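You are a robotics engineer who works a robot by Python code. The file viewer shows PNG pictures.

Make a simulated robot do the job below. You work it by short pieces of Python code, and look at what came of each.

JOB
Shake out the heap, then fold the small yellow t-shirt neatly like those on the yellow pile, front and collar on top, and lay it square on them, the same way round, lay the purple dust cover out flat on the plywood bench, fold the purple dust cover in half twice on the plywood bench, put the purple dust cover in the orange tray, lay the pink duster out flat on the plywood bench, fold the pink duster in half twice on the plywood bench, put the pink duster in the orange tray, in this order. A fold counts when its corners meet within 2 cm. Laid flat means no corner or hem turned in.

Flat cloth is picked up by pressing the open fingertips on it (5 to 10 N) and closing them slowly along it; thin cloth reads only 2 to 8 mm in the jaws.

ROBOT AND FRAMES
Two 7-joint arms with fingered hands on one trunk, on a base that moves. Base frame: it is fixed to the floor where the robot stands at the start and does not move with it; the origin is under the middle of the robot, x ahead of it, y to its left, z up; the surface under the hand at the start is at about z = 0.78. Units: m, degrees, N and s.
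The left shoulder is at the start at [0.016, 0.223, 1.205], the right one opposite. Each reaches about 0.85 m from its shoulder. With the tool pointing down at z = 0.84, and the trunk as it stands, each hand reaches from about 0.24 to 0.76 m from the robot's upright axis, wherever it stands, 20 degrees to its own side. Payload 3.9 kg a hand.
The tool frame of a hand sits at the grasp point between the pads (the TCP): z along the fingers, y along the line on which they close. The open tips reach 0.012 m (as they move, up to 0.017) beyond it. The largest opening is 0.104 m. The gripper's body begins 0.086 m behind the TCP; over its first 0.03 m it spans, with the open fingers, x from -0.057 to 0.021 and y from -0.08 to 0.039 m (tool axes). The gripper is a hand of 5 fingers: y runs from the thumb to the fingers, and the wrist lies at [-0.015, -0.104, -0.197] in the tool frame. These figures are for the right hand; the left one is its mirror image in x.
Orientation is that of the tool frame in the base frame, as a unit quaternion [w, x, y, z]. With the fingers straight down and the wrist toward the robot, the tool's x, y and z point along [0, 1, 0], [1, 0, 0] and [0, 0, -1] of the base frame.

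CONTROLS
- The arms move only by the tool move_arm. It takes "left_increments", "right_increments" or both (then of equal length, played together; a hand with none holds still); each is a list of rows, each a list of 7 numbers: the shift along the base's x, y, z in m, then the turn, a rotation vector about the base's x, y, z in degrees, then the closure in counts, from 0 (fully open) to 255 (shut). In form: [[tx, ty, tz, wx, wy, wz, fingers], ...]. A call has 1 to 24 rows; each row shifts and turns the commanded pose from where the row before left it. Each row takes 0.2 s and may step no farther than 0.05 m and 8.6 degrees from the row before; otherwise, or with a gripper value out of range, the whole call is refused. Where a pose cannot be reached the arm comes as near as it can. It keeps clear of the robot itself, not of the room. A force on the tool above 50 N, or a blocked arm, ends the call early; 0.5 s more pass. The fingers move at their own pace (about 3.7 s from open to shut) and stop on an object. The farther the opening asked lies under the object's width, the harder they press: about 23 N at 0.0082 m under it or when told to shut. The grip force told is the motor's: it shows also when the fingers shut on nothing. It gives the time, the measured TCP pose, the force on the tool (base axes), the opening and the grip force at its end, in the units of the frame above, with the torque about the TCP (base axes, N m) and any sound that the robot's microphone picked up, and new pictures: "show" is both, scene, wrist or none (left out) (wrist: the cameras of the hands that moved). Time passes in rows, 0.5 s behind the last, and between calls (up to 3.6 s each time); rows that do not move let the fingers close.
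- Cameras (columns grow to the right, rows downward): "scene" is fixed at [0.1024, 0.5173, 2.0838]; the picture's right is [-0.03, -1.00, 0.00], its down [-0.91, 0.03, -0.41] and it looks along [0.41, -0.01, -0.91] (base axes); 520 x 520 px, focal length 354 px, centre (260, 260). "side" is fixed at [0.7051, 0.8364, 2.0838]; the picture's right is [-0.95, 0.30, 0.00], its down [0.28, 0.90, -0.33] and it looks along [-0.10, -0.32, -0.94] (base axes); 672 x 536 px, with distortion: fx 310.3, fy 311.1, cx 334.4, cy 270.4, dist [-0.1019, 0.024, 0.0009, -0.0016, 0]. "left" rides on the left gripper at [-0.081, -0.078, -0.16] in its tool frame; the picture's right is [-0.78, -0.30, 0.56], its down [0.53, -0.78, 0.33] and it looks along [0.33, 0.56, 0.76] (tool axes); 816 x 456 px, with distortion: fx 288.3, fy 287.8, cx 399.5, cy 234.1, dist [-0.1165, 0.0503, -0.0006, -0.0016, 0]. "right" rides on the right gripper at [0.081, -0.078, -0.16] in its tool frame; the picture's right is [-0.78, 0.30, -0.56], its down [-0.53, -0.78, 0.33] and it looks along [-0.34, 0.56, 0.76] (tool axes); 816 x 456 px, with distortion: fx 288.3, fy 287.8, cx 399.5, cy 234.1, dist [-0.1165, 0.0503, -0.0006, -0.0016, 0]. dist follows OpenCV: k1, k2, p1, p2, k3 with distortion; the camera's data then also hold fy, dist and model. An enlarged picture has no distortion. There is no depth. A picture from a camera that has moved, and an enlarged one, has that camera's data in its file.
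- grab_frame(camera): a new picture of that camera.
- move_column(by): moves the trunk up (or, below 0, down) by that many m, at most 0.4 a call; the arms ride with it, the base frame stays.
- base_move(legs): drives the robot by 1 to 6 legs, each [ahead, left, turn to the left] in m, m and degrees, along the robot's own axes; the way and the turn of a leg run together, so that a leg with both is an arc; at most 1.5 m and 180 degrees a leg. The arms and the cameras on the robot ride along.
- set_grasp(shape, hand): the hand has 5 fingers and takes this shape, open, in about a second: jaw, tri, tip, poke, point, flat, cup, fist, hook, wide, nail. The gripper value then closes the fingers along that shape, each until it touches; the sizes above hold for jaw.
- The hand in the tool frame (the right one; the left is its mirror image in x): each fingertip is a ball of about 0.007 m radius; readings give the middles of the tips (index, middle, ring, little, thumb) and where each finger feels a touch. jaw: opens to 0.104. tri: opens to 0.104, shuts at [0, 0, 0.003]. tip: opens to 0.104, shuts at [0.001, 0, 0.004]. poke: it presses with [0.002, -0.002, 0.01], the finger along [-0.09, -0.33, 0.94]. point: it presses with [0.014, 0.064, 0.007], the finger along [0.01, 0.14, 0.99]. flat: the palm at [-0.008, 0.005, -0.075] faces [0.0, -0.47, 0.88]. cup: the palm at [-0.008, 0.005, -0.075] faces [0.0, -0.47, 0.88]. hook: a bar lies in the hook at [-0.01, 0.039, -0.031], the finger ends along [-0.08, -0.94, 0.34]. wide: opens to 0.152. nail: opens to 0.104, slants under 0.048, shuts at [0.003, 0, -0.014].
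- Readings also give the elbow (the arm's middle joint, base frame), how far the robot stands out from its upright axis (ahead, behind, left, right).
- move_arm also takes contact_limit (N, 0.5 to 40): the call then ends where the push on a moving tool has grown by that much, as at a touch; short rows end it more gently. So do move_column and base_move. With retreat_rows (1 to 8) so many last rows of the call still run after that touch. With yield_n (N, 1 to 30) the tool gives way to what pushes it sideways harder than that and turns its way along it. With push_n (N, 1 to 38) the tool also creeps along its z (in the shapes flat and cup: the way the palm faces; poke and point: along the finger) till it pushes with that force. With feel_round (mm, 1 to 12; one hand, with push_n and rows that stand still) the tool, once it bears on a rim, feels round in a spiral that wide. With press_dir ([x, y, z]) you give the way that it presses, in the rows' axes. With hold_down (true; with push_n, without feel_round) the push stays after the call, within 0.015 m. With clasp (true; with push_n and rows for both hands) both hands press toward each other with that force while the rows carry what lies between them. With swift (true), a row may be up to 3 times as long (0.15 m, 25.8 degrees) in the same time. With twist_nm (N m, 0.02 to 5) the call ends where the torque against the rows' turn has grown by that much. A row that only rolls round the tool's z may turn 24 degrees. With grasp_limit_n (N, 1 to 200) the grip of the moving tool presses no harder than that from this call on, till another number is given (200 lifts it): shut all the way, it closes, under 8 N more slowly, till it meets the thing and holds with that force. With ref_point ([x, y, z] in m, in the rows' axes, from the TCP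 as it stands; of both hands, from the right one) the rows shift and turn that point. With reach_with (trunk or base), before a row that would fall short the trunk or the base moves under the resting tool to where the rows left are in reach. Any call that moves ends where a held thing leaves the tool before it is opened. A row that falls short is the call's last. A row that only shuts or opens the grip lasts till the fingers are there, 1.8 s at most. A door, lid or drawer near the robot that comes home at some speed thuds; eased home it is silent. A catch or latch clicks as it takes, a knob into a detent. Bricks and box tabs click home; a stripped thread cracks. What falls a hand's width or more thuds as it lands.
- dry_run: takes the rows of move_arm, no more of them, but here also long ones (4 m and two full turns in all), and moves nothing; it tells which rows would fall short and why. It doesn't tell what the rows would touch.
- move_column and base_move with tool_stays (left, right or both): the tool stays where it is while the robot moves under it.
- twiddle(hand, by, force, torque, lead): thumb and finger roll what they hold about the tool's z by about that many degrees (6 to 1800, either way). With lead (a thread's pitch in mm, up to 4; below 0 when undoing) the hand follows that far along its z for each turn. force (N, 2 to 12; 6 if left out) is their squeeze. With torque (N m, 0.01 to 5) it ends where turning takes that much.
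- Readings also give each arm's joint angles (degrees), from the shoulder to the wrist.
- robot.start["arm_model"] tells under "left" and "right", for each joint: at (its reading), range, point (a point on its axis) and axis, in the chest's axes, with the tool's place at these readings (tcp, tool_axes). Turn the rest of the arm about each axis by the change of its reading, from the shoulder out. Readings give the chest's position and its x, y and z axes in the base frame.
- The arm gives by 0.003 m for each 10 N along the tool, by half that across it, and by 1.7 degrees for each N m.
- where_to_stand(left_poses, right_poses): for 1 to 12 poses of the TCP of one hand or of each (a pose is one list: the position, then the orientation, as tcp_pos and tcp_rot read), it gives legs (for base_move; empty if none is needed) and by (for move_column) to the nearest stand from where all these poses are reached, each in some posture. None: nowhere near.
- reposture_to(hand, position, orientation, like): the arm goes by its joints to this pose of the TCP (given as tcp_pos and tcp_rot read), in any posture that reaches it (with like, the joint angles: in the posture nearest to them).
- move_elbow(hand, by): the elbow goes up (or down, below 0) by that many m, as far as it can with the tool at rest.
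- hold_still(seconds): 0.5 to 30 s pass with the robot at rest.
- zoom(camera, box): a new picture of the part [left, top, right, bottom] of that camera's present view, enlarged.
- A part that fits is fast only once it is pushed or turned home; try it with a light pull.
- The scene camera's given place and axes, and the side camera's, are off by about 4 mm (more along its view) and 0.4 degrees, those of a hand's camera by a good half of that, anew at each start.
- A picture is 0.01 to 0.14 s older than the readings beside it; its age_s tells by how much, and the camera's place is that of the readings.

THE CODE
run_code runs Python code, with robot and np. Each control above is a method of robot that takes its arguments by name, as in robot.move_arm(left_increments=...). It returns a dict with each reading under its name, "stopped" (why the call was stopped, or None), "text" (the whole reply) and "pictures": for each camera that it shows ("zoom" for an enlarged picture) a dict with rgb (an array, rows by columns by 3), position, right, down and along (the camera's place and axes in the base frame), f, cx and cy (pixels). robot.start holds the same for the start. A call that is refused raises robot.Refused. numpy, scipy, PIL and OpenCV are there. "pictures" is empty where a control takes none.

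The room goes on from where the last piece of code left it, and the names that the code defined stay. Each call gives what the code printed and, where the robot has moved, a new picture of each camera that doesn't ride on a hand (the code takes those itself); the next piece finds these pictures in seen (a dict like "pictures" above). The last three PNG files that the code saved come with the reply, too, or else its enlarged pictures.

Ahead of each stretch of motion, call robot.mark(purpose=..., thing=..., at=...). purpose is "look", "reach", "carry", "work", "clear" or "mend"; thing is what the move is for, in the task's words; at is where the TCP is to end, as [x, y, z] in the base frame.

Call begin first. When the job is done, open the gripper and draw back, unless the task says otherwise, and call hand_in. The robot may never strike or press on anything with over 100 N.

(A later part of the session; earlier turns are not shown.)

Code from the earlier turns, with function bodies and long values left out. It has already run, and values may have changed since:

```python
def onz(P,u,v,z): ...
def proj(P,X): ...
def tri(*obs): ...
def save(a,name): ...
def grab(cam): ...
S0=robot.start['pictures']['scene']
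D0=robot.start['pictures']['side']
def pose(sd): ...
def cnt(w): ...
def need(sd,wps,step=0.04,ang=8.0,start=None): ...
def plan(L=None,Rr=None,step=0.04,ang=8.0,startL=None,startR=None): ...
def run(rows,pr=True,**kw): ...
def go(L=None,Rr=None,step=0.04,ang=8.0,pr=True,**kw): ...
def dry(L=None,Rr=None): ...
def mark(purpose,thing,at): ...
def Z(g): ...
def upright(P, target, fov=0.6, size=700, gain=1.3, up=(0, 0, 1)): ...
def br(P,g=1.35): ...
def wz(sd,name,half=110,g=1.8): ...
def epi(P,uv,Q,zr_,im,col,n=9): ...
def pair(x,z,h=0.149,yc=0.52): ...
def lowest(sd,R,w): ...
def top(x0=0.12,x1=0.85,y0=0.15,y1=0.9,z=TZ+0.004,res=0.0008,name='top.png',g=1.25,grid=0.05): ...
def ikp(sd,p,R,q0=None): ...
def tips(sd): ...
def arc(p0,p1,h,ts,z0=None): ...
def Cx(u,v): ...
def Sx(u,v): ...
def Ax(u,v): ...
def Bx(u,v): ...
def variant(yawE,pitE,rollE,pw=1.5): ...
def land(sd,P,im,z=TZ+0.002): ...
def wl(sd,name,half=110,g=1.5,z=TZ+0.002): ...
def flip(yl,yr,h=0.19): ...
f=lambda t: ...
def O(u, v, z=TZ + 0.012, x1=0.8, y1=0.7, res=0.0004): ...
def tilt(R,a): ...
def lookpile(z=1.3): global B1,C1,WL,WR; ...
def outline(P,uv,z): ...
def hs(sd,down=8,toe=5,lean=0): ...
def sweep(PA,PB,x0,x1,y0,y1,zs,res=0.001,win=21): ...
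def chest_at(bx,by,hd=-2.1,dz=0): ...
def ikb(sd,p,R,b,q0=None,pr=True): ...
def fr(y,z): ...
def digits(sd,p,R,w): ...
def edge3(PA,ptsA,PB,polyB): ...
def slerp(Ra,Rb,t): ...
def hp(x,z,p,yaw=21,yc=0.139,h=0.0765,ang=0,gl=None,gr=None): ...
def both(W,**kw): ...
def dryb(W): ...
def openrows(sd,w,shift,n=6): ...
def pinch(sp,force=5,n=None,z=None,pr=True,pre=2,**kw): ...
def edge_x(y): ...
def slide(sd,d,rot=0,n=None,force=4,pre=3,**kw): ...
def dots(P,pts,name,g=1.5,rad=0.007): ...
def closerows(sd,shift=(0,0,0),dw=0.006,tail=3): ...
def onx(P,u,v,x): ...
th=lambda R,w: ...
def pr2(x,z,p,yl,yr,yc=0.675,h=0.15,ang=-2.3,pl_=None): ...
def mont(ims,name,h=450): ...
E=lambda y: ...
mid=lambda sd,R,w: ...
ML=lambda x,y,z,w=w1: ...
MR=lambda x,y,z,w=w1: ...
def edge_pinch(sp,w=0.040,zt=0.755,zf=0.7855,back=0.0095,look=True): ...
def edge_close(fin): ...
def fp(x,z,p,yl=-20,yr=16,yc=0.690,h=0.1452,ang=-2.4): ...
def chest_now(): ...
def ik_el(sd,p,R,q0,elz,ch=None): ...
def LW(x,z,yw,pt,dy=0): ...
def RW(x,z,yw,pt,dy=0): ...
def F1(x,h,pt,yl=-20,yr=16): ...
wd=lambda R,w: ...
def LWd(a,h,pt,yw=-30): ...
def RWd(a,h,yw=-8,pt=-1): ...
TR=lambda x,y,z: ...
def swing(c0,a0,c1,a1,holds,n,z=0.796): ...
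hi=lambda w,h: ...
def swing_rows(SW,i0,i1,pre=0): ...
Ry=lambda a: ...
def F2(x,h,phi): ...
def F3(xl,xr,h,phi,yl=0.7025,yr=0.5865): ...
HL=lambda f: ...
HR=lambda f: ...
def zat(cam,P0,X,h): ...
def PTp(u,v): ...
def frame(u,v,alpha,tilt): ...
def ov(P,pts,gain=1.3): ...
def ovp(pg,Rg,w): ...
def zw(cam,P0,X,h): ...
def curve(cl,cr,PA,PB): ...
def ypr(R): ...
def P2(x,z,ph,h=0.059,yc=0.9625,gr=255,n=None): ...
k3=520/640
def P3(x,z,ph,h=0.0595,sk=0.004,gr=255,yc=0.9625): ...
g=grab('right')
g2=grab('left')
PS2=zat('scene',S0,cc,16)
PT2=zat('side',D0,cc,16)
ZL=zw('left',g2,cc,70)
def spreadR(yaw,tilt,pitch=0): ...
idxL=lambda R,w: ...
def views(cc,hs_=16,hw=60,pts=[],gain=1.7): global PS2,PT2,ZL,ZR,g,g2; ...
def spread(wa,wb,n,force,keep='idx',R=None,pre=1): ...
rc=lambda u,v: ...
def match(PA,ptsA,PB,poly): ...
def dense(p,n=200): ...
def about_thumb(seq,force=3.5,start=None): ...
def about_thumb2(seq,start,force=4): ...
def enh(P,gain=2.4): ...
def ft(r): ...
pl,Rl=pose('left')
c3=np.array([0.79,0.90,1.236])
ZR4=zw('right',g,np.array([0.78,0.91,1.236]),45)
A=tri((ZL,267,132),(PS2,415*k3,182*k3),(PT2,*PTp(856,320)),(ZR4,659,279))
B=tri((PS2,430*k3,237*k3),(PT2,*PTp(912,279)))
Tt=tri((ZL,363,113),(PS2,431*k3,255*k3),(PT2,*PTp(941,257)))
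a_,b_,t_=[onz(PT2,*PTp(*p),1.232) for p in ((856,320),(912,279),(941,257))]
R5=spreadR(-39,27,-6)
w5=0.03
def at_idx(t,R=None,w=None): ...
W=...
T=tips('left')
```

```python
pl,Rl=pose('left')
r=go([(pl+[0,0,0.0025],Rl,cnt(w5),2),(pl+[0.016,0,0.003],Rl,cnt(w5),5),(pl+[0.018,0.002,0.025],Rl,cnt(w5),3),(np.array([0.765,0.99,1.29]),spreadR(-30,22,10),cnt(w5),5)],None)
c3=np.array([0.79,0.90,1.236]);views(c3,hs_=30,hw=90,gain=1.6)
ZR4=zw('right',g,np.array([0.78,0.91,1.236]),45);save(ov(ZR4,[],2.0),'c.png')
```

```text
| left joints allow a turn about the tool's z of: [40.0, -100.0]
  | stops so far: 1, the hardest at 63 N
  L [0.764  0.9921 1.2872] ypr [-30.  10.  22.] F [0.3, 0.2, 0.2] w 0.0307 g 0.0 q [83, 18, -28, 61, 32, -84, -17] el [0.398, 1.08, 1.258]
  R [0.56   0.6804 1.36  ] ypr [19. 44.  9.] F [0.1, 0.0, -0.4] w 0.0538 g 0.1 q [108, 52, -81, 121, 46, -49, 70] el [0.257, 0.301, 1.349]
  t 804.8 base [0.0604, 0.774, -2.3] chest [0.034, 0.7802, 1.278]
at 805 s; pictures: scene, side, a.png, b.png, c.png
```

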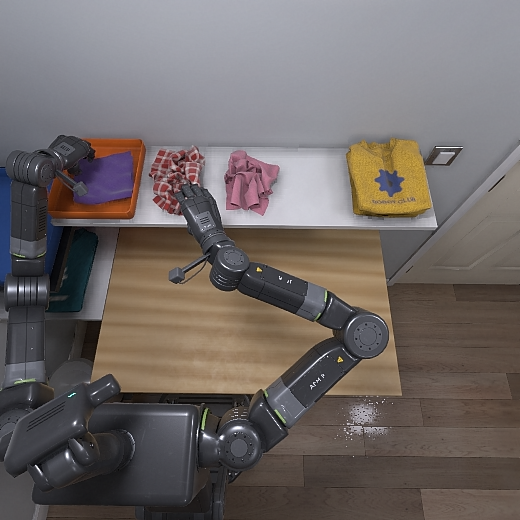

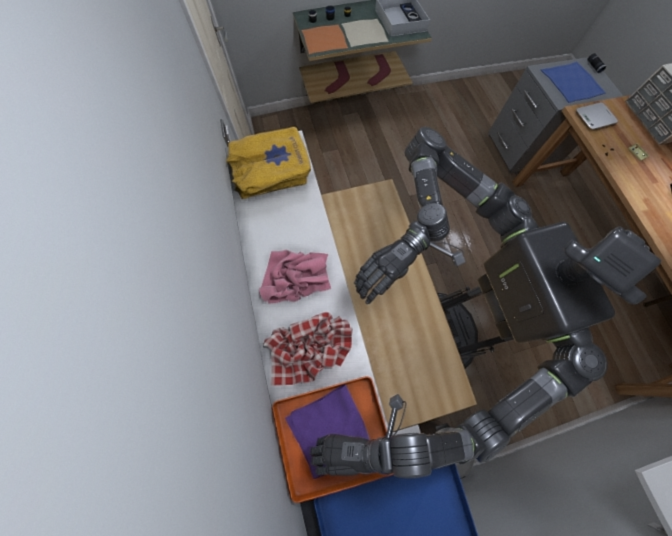

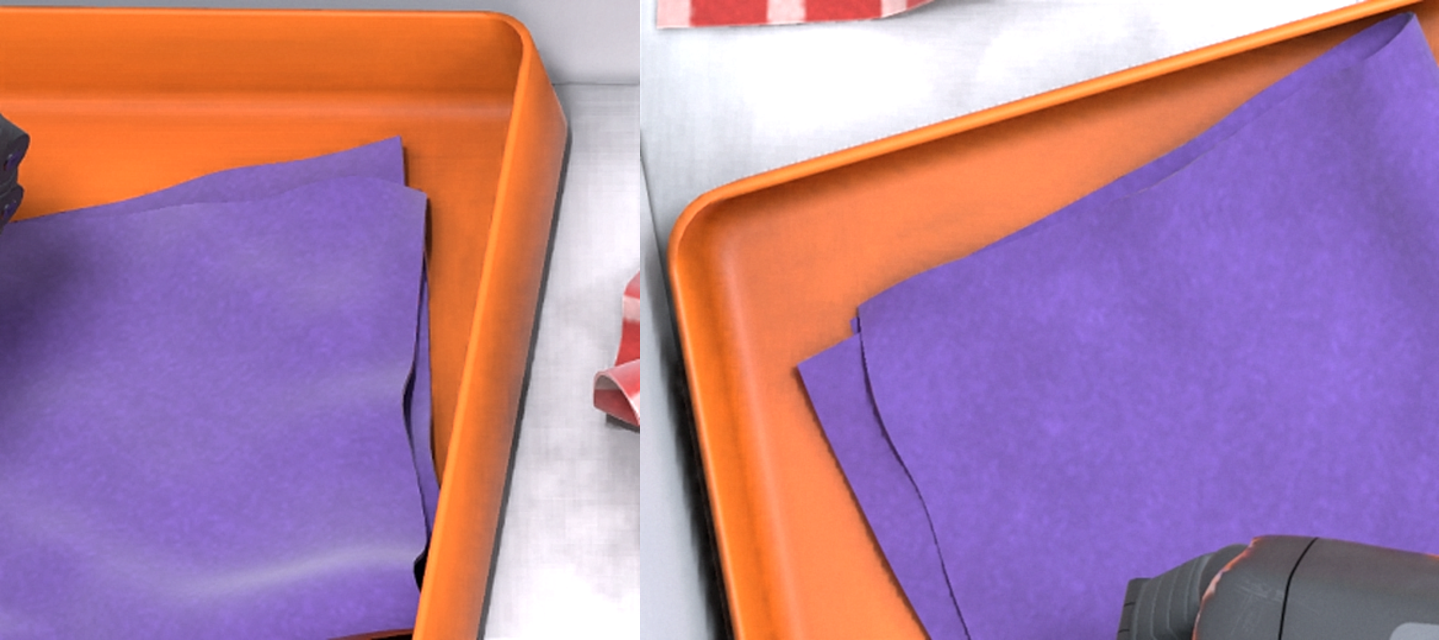

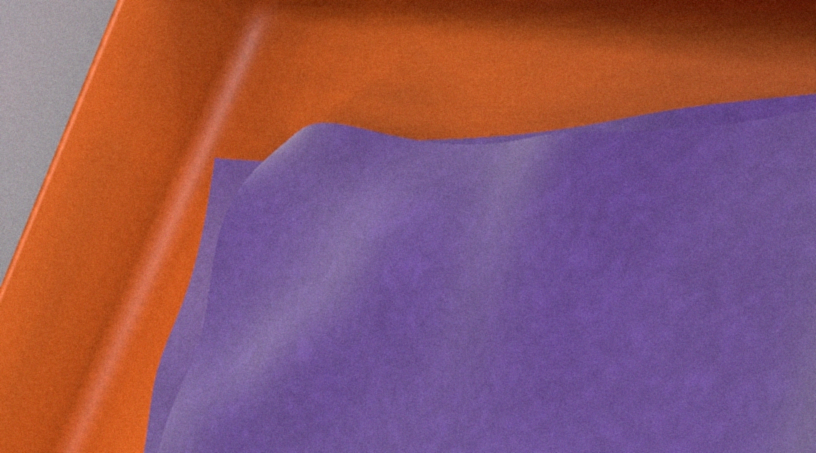

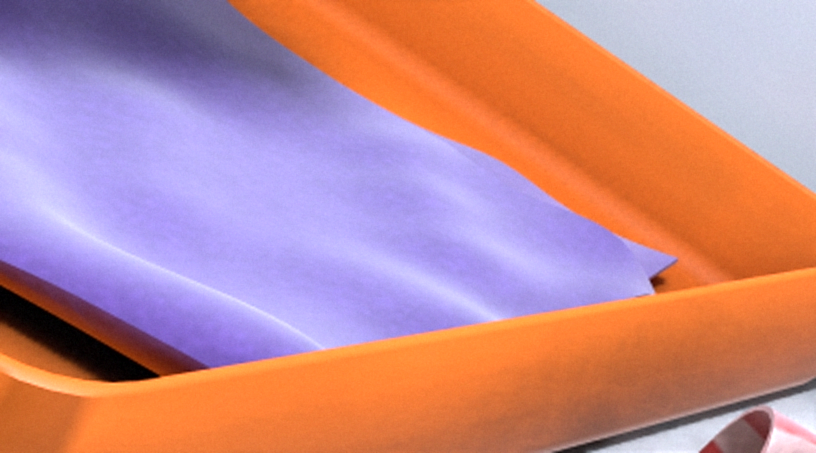

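```python
a_,b_,t_=[onz(PT2,*PTp(*p),z) for p,z in (((797,366),1.236),((852,321),1.229),((860,308),1.232))];print(a_,b_,t_,np.linalg.norm(a_-b_),np.linalg.norm(a_-t_),np.linalg.norm(b_-t_))
print('A',tri((ZL,215,158),(PS2,401*k3,136*k3),(PT2,*PTp(797,366)),(ZR4,678,260)))
print('T',tri((PS2,427*k3,194*k3),(PT2,*PTp(860,308)),(ZR4,653,293)))
ct=np.array([0.71,0.865,1.24])
PT4=zat('side',D0,ct,14);PS4=zat('scene',S0,ct,14);mont([ov(PS4,[],1.9),ov(PT4,[],2.0)],'a.png',h=640)
c=np.array([0.76,0.96,1.24]);PS=zat('scene',S0,c,48);PT=zat('side',D0,c,48);mont([PS['rgb']*1.5,PT['rgb']*1.7],'b.png',h=640)
save(ov(g2,[],1.4),'c.png')
```

```text
[0.853  0.8911 1.236 ] [0.8385 0.8857 1.229 ] [0.8353 0.8833 1.232 ] 0.016962859620716326 0.019683793584564305 0.004977977884975381
A (array([0.8559, 0.8899, 1.2339]), [0.0035, 0.003, 0.0029, 0.0016])
T (array([0.8368, 0.8812, 1.2303]), [0.003, 0.0025, 0.0006])
at 805 s; pictures: a.png, b.png, c.png
```

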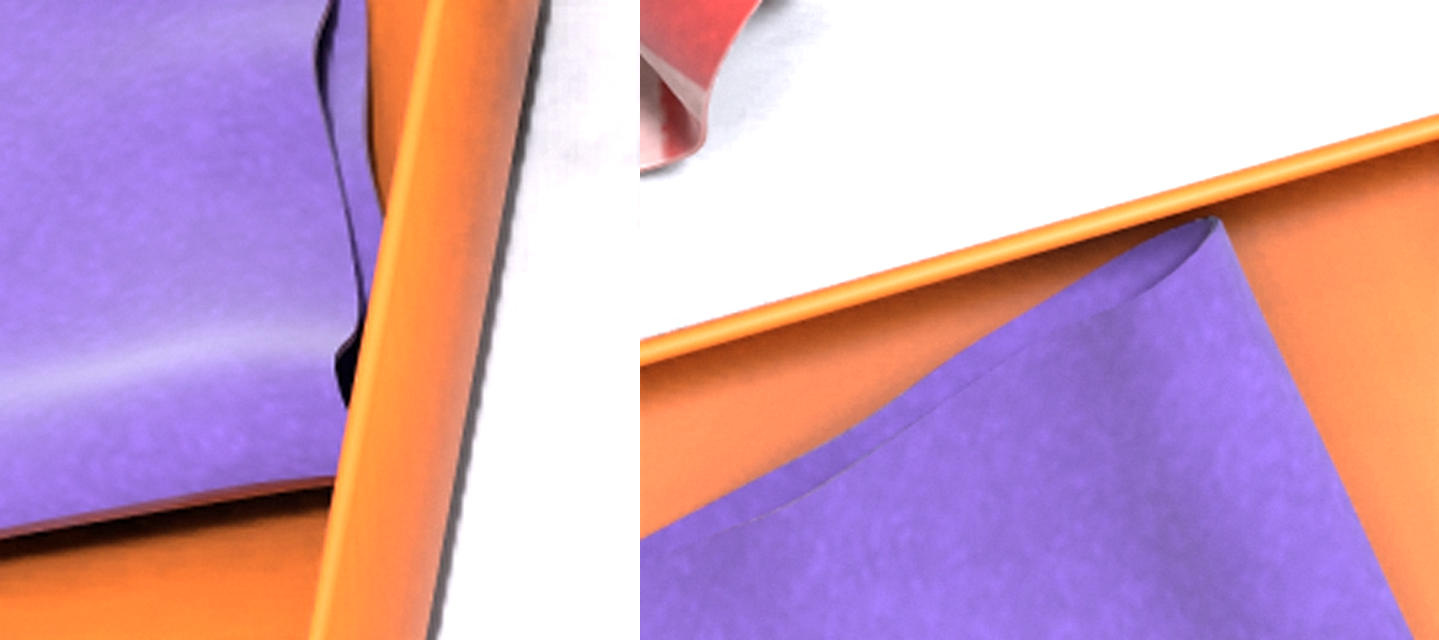

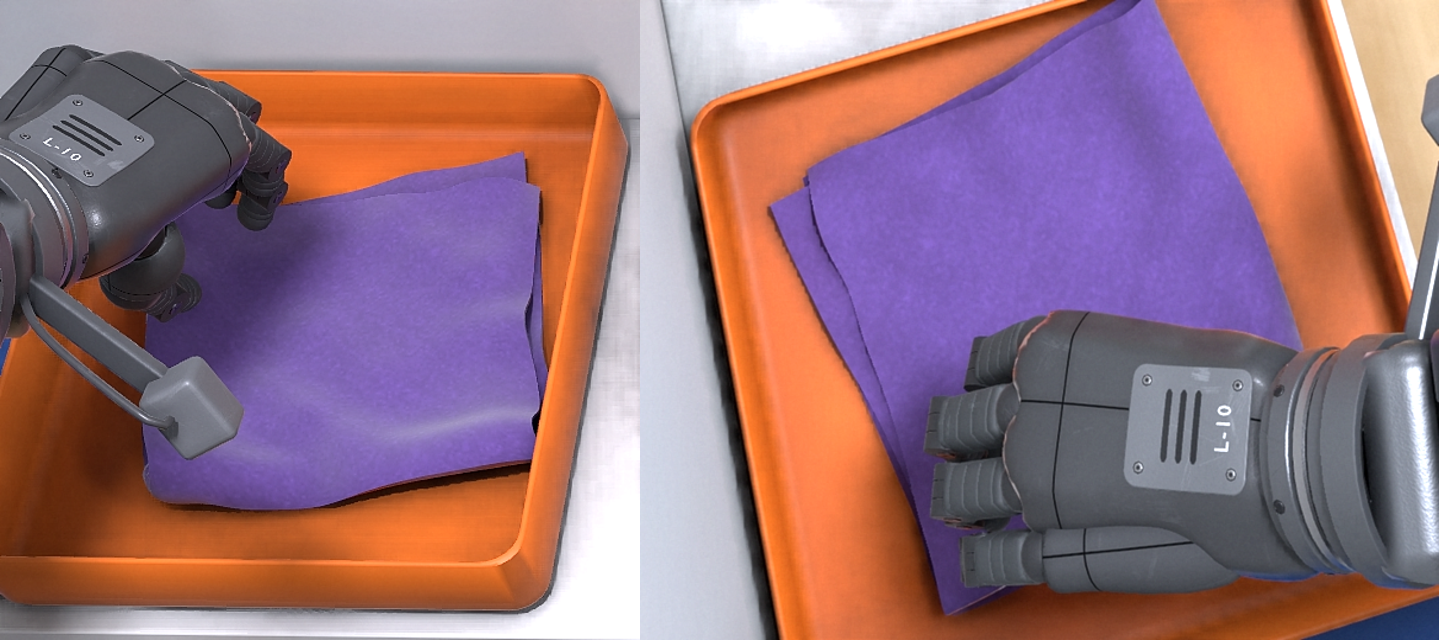

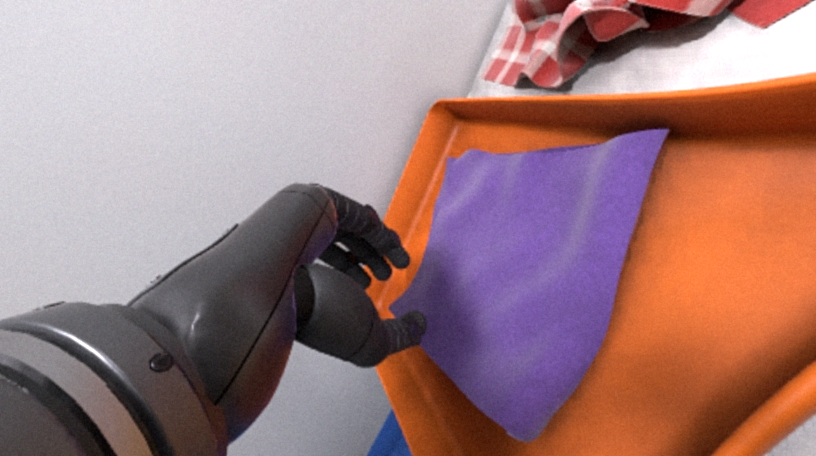

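```python
ZR5=zw('right',g,np.array([0.70,0.89,1.24]),45);save(ov(ZR5,[],1.8),'c.png')
ZL5=zw('left',g2,np.array([0.70,0.88,1.24]),130);save(ov(ZL5,[],1.9),'b.png')
print('apex end',tri((g2,668,130),(PT4,*PTp(1220,217))))
print('top',tri((PS4,335*k3,357*k3),(PT4,*PTp(1165,278))))
for y in (0.86,0.88,0.90,0.93):
    print(y,[proj(ZR5,[0.70,y,z]).round() for z in (1.23,1.25)],[proj(ZL5,[0.70,y,z]).round() for z in (1.23,1.25)])
for p in ((1220,217),(1270,330),(1330,470),(1405,640)): print(p,onz(PT4,*PTp(*p),1.24))
```

```text
apex end (array([0.6828, 0.8601, 1.2445]), [0.002, 0.002])
top (array([0.6937, 0.8611, 1.2541]), [0.0032, 0.0032])
0.86 [array([524., 367.]), array([571., 274.])] [array([507., 135.]), array([454.,  82.])]
0.88 [array([437., 306.]), array([483., 212.])] [array([443., 250.]), array([387., 207.])]
0.9 [array([351., 245.]), array([396., 152.])] [array([383., 359.]), array([324., 325.])]
0.93 [array([224., 155.]), array([267.,  62.])] [array([298., 512.]), array([235., 490.])]
(1220, 217) [0.6814 0.8587 1.24  ]
(1270, 330) [0.6791 0.8762 1.24  ]
(1330, 470) [0.6767 0.8976 1.24  ]
(1405, 640) [0.6735 0.9231 1.24  ]
at 805 s; pictures: c.png, b.png
```

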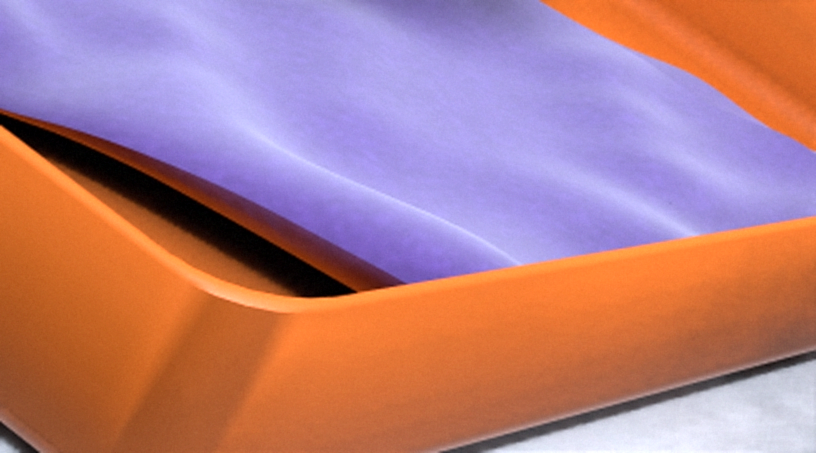

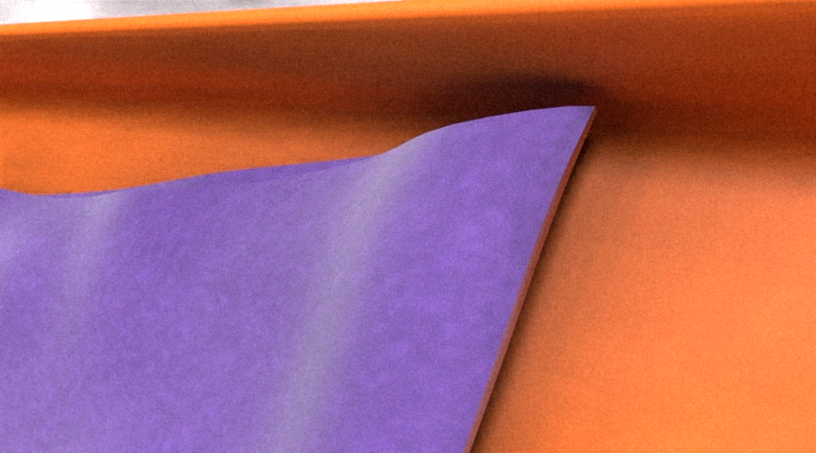

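```python
o=match(ZL5,[(592,112),(570,160),(545,220),(520,290),(495,370),(468,450)],PT4,[PTp(*p) for p in ((1220,217),(1245,272),(1270,330),(1330,470),(1405,640))])
R6=spreadR(6,8,2);w6=0.05
def at_th(t,R,w): return np.array(t)-th(R,w)
p6=at_th([0.670,0.882,1.241],R6,w6);digits('left',p6,R6,w6);ikb('left',p6,R6,(0.0604,0.774,-2.3,0.075))
dry([(p6+[0,0.01,0.04],R6,cnt(w6)),(p6,R6,cnt(w6))],None)
```

```text
(592, 112) [503. 216.] [0.6808 0.8646 1.2503] 0.0
(570, 160) [519. 253.] [0.68   0.8714 1.2509] 0.0
(545, 220) [539. 300.] [0.679  0.8797 1.2508] 0.0
(520, 290) [562. 352.] [0.6779 0.8892 1.2495] 0.0
(495, 370) [587. 412.] [0.6766 0.9    1.2472] 0.0002
(468, 450) [615. 475.] [0.6751 0.9115 1.2456] 0.0002
   idx [0.734 0.883 1.241]   mid [0.732 0.9   1.244]   ring [0.731 0.916 1.25 ]   lit [0.729 0.929 1.266]   th [0.67  0.882 1.241]   ringPIP [0.745 0.915 1.291]   litPIP [0.74  0.928 1.303]   thIP [0.652 0.877 1.265]   thB [0.64  0.871 1.292]   wrist [0.593 0.861 1.439]   cam [0.63  0.774 1.389]
l [0.702 0.885 1.245] [74, 10, -42, 71, 20, -100, 35] err 0.0 0.0 el [0.4  1.03 1.28] wr [0.59 0.86 1.44]
every row is in reach
at 805 s; pictures: scene, side
```

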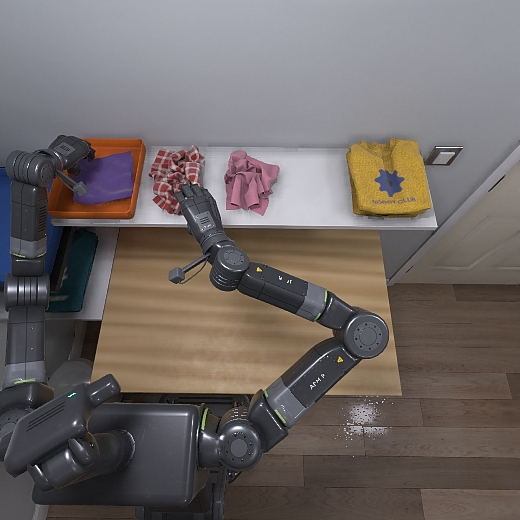

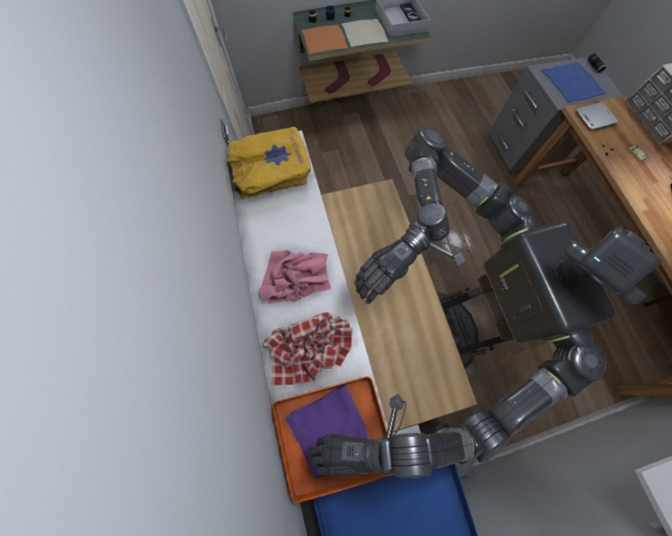

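```python
R6=spreadR(5,8,-3.3);w6=0.07
p6=at_th([0.668,0.884,1.248],R6,w6);digits('left',p6,R6,w6)
mark('mend','purple dust cover',(p6+[0.016,0,0]).tolist())
W=[(p6+[0,0.012,0.032],R6,cnt(w6),9),(p6+[0,0,0.014],R6,cnt(w6),2),(p6+[0.003,0,0],R6,cnt(w6),3),(p6+[0.013,0.001,0],R6,cnt(w6),4)]
r=go(W,None)
T=tips('left');print(T)
def corners(cc=np.array([0.81,0.89,1.236]),h=26):
    global PT2,g,g2,ZL,ZR4,PS2
    g=grab('right');g2=grab('left');PT2=zat('side',D0,cc,h);PS2=zat('scene',S0,cc,h)
    mont([ov(PS2,[],1.7),ov(PT2,[],1.8)],'a.png',h=640)
    ZR4=zw('right',g,np.array([0.76,0.90,1.236]),55);save(ov(ZR4,[],2.0),'c.png');save(ov(g2,[],1.5),'b.png')
corners()
```

```text
idx [0.752 0.886 1.241]   mid [0.751 0.902 1.244]   ring [0.75  0.919 1.25 ]   lit [0.749 0.931 1.266]   th [0.668 0.884 1.248]   ringPIP [0.763 0.917 1.289]   litPIP [0.76  0.93  1.301]   thIP [0.657 0.88  1.273]   thB [0.653 0.875 1.301]   wrist [0.619 0.867 1.451]   cam [0.65  0.779 1.4  ]
  | left joints allow a turn about the tool's z of: [50.0, -40.0]
  | stops so far: 1, the hardest at 63 N
  L [0.7232 0.887  1.2491] ypr [ 5. -3.  8.] F [0.1, 0.4, 0.5] w 0.0694 g 0.0 q [88, 1, -32, 48, 17, -101, 22] el [0.408, 0.985, 1.283]
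  R [0.5601 0.679  1.3599] ypr [19. 44.  9.] F [0.4, -0.1, -0.4] w 0.0538 g 0.0 q [108, 52, -81, 121, 46, -49, 70] el [0.257, 0.301, 1.349]
  t 808.9 base [0.0604, 0.774, -2.3] chest [0.0342, 0.7789, 1.278]
[[0.7644 0.8853 1.2417]
 [0.7638 0.9019 1.2445]
 [0.7638 0.9188 1.2509]
 [0.7632 0.9309 1.2646]
 [0.6805 0.8834 1.2487]]
at 809 s; pictures: scene, side, a.png, c.png, b.png
```

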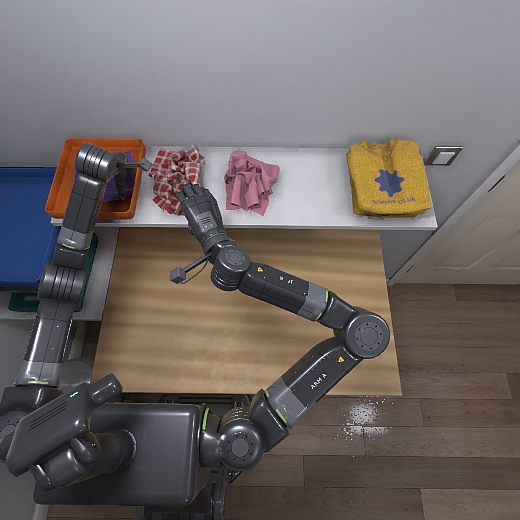

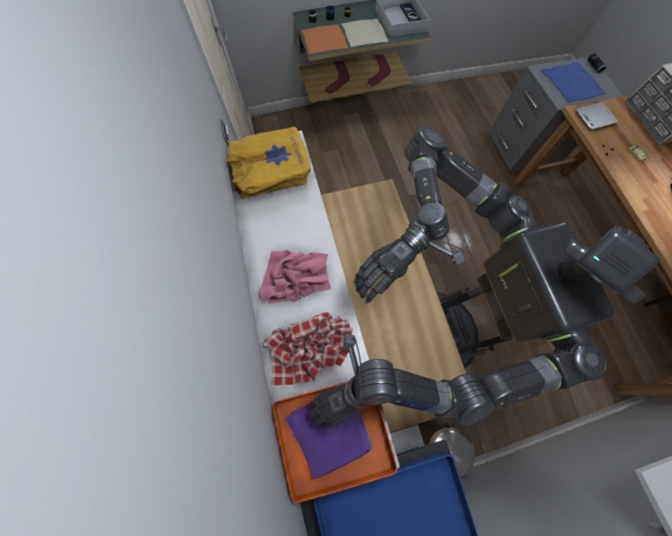

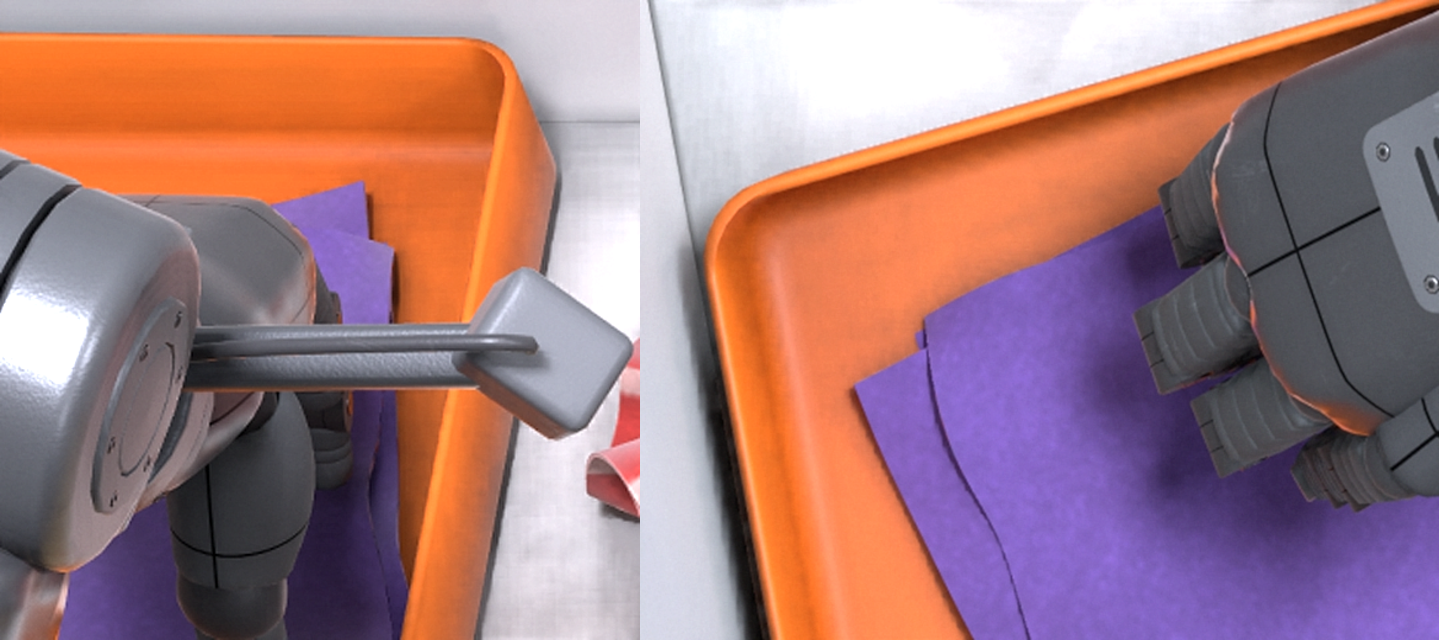

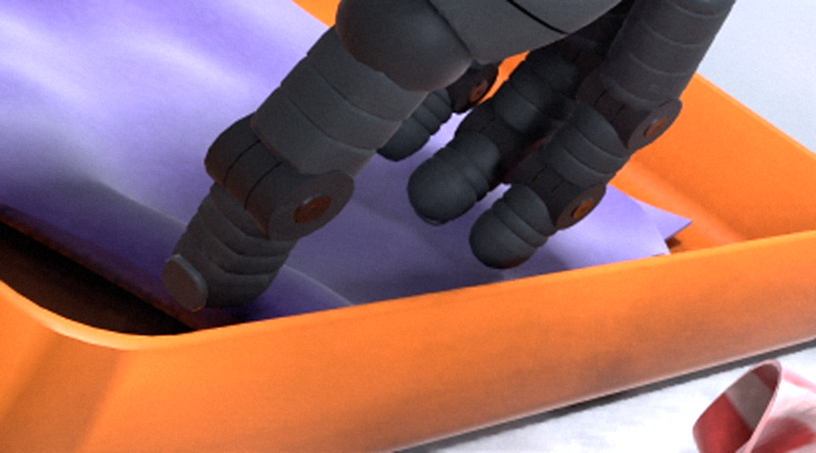

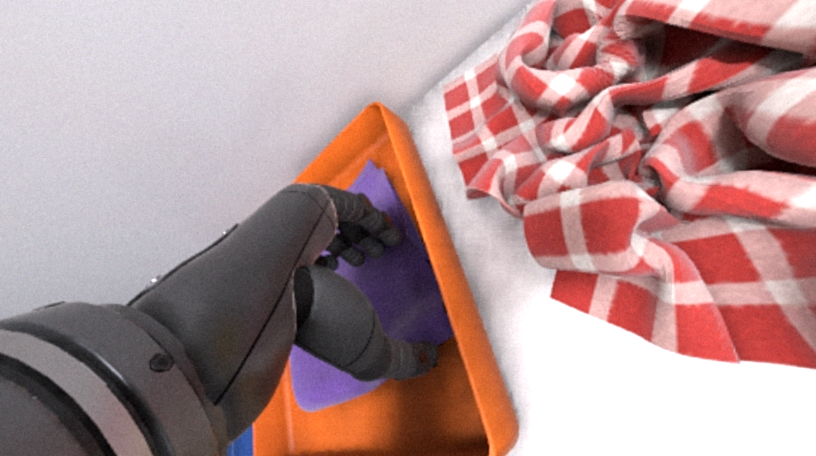

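```python
ZL=zw('left',g2,np.array([0.715,0.875,1.24]),110);save(ov(ZL,[],2.2),'b.png')
ZR=zw('right',g,np.array([0.715,0.885,1.24]),30);save(ov(ZR,[],2.2),'c.png')
```

```text
at 809 s; pictures: b.png, c.png
```

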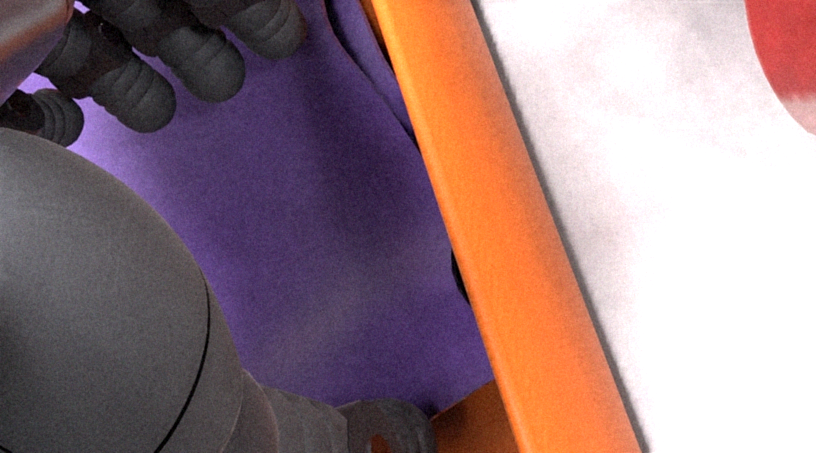

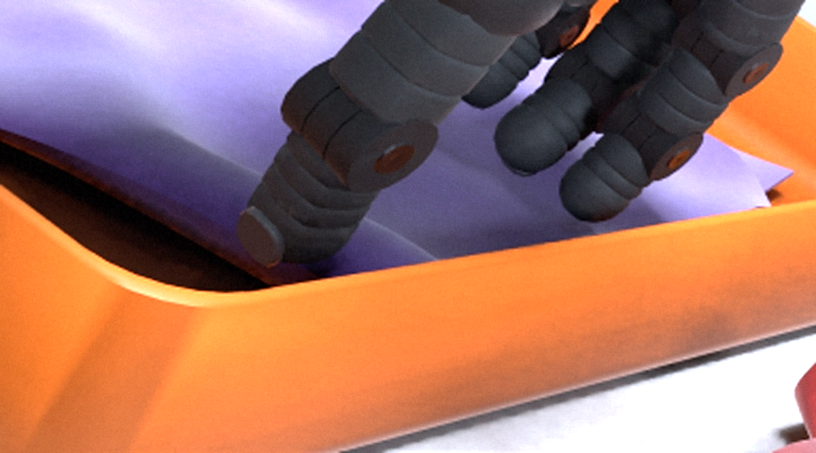

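```python
pl,Rl=pose('left')
r=go([(pl+[0.002,0,-0.0027],Rl,cnt(w6),2),(pl+[0.010,0.0015,-0.0027],Rl,cnt(w6),4)],None)
T=tips('left');print(T)
corners()
```

```text
| left joints allow a turn about the tool's z of: [50.0, -30.0]
  | stops so far: 1, the hardest at 63 N
  L [0.7335 0.8886 1.2468] ypr [ 5. -3.  8.] F [-0.1, -0.1, 1.0] w 0.0696 g 0.1 q [89, 0, -32, 44, 17, -98, 22] el [0.408, 0.98, 1.291]
  R [0.5601 0.6789 1.3599] ypr [19. 44.  9.] F [0.3, -0.1, -0.3] w 0.0538 g 0.1 q [108, 52, -81, 121, 46, -49, 70] el [0.257, 0.301, 1.349]
  t 810.4 base [0.0604, 0.774, -2.3] chest [0.0341, 0.7788, 1.278]
[[0.7747 0.887  1.2394]
 [0.7741 0.9035 1.2422]
 [0.7741 0.9203 1.2487]
 [0.7735 0.9324 1.2624]
 [0.6908 0.885  1.2464]]
at 810 s; pictures: scene, side, a.png, c.png, b.png
```

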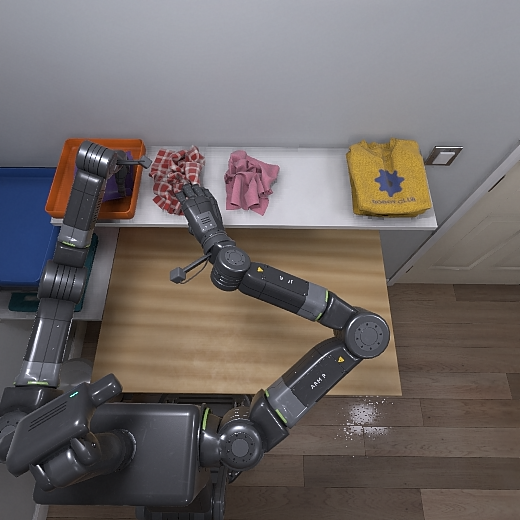

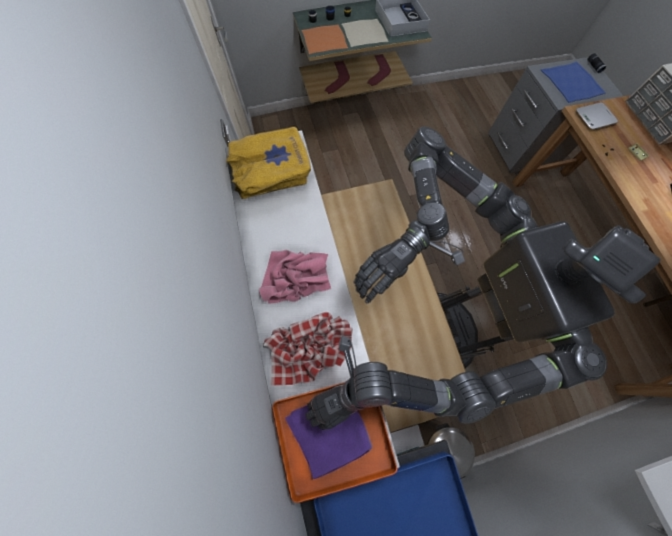

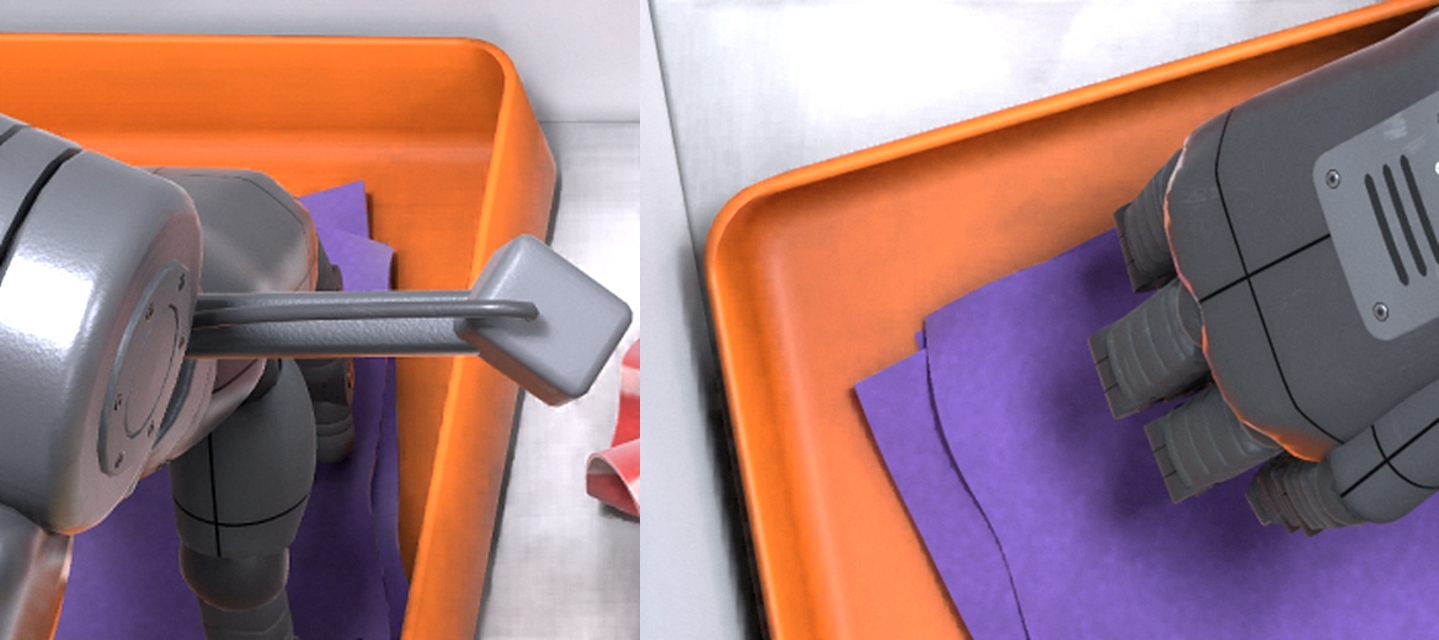

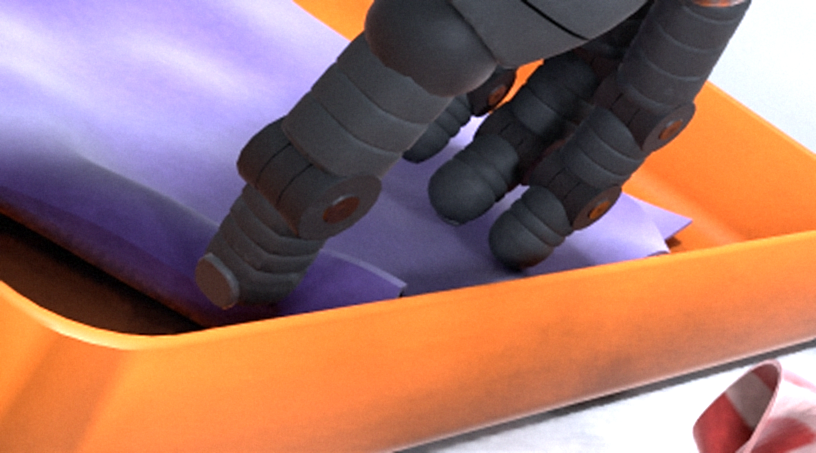

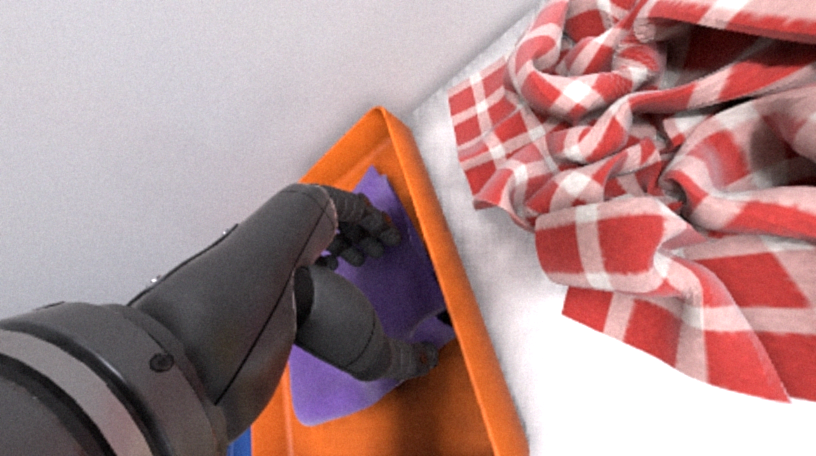

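```python
pl,Rl=pose('left')
r=go([(pl+[0.001,0,-0.001],Rl,cnt(w6),2),(pl+[0.009,0.0015,-0.001],Rl,cnt(w6),4)],None)
T=tips('left');print(T)
corners()
```

```text
| left joints allow a turn about the tool's z of: [40.0, -30.0]
  | stops so far: 1, the hardest at 63 N
  L [0.7423 0.8903 1.2455] ypr [ 5. -3.  8.] F [-0.2, 0.0, 1.1] w 0.0696 g 0.1 q [91, 0, -32, 39, 17, -96, 20] el [0.407, 0.975, 1.3]
  R [0.5601 0.6788 1.3598] ypr [19. 44.  9.] F [0.1, -0.1, -0.4] w 0.0538 g 0.1 q [108, 52, -81, 121, 46, -49, 70] el [0.257, 0.301, 1.349]
  t 812.0 base [0.0604, 0.774, -2.3] chest [0.0341, 0.7787, 1.278]
[[0.7835 0.8887 1.2381]
 [0.7829 0.9052 1.2409]
 [0.7829 0.922  1.2474]
 [0.7823 0.9341 1.2611]
 [0.6996 0.8867 1.2451]]
at 812 s; pictures: scene, side, a.png, c.png, b.png
```

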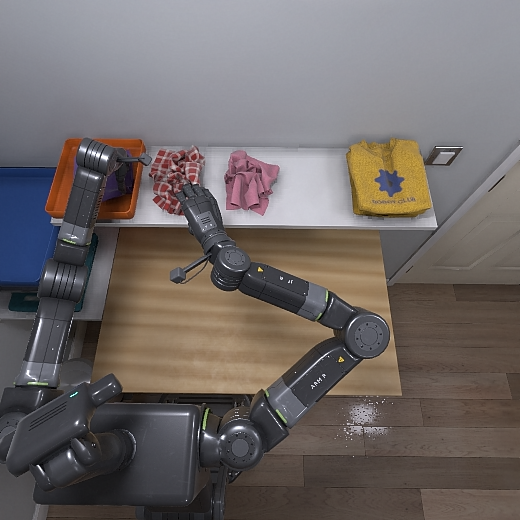

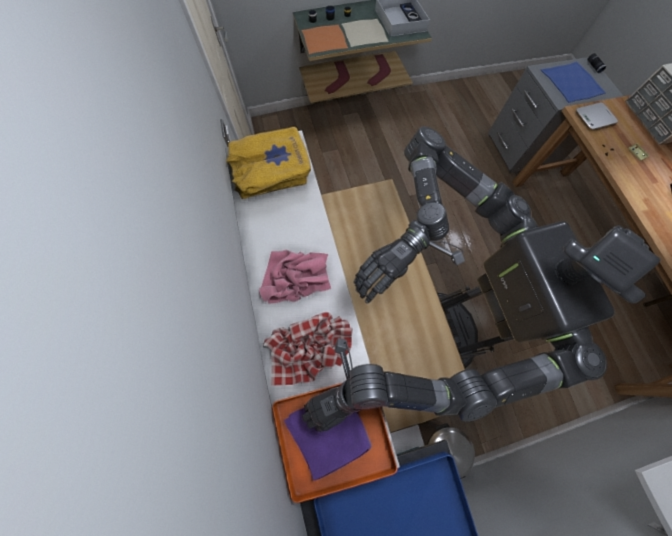

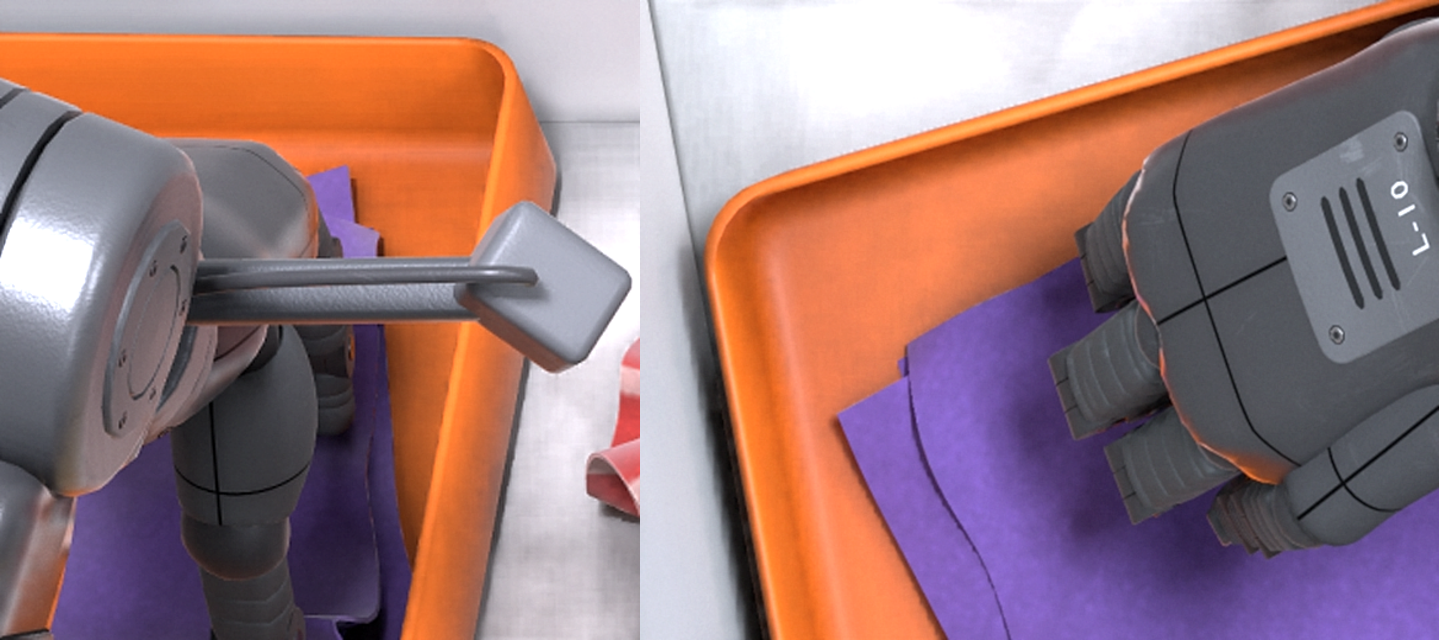

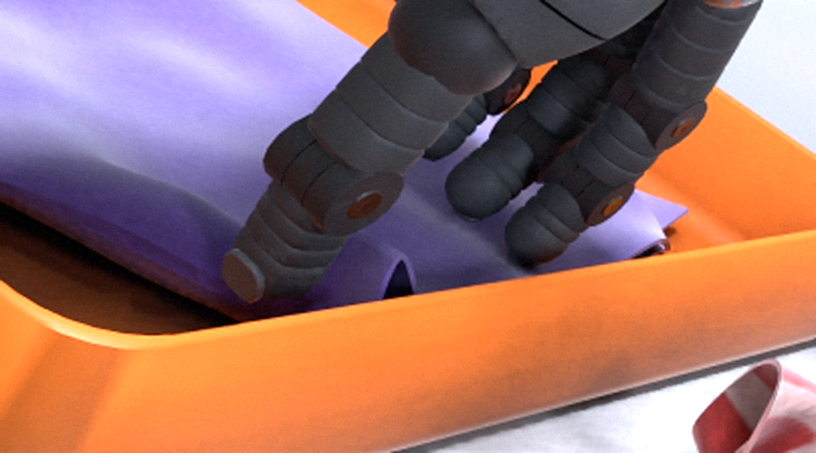

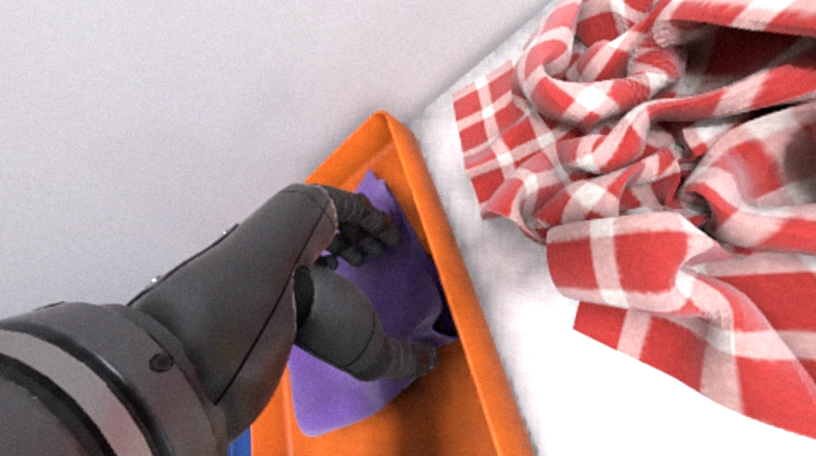

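```python
R7=spreadR(5,8,3.2)
pA=at_th([0.704,0.888,1.2425],spreadR(5,8,0.5),w6);pB=at_th([0.708,0.8885,1.2362],R7,w6);pC=at_th([0.708,0.8885,1.2345],R7,w6)
digits('left',pC,R7,w6)
r=go([(pA,spreadR(5,8,0.5),cnt(w6),3),(pB,R7,cnt(w6),3),(pC,R7,cnt(w6),2)],None)
t1,f1=ft(r);print(t1,f1,'centre',(-(t1[1]-0.04)/(f1[2]-0.7)).round(3))
T=tips('left');print(T)
corners()
```

```text
idx [0.792 0.89  1.237]   mid [0.791 0.907 1.24 ]   ring [0.789 0.923 1.246]   lit [0.787 0.936 1.262]   th [0.708 0.888 1.234]   ringPIP [0.798 0.921 1.287]   litPIP [0.793 0.934 1.298]   thIP [0.694 0.884 1.258]   thB [0.687 0.879 1.286]   wrist [0.636 0.869 1.431]   cam [0.673 0.782 1.382]
  | left joints allow a turn about the tool's z of: [50.0, -40.0]
  | stops so far: 1, the hardest at 63 N
  L [0.7502 0.8916 1.2394] ypr [5. 3. 8.] F [-0.3, 0.2, 0.6] w 0.0698 g 0.1 q [85, 2, -33, 50, 14, -94, 24] el [0.408, 0.991, 1.268]
  R [0.5601 0.6789 1.3598] ypr [19. 44.  9.] F [0.4, -0.1, -0.4] w 0.0538 g 0.1 q [108, 52, -81, 121, 46, -49, 70] el [0.257, 0.301, 1.349]
  t 814.0 base [0.0604, 0.774, -2.3] chest [0.0342, 0.7788, 1.278]
[-0.05  0.02 -0.02] [-0.3  0.2  0.6] centre -0.2
[[0.792  0.89   1.2367]
 [0.7911 0.9066 1.2395]
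 [0.7903 0.9233 1.246 ]
 [0.7881 0.9354 1.2596]
 [0.7078 0.888  1.2341]]
at 814 s; pictures: scene, side, a.png, c.png, b.png
```

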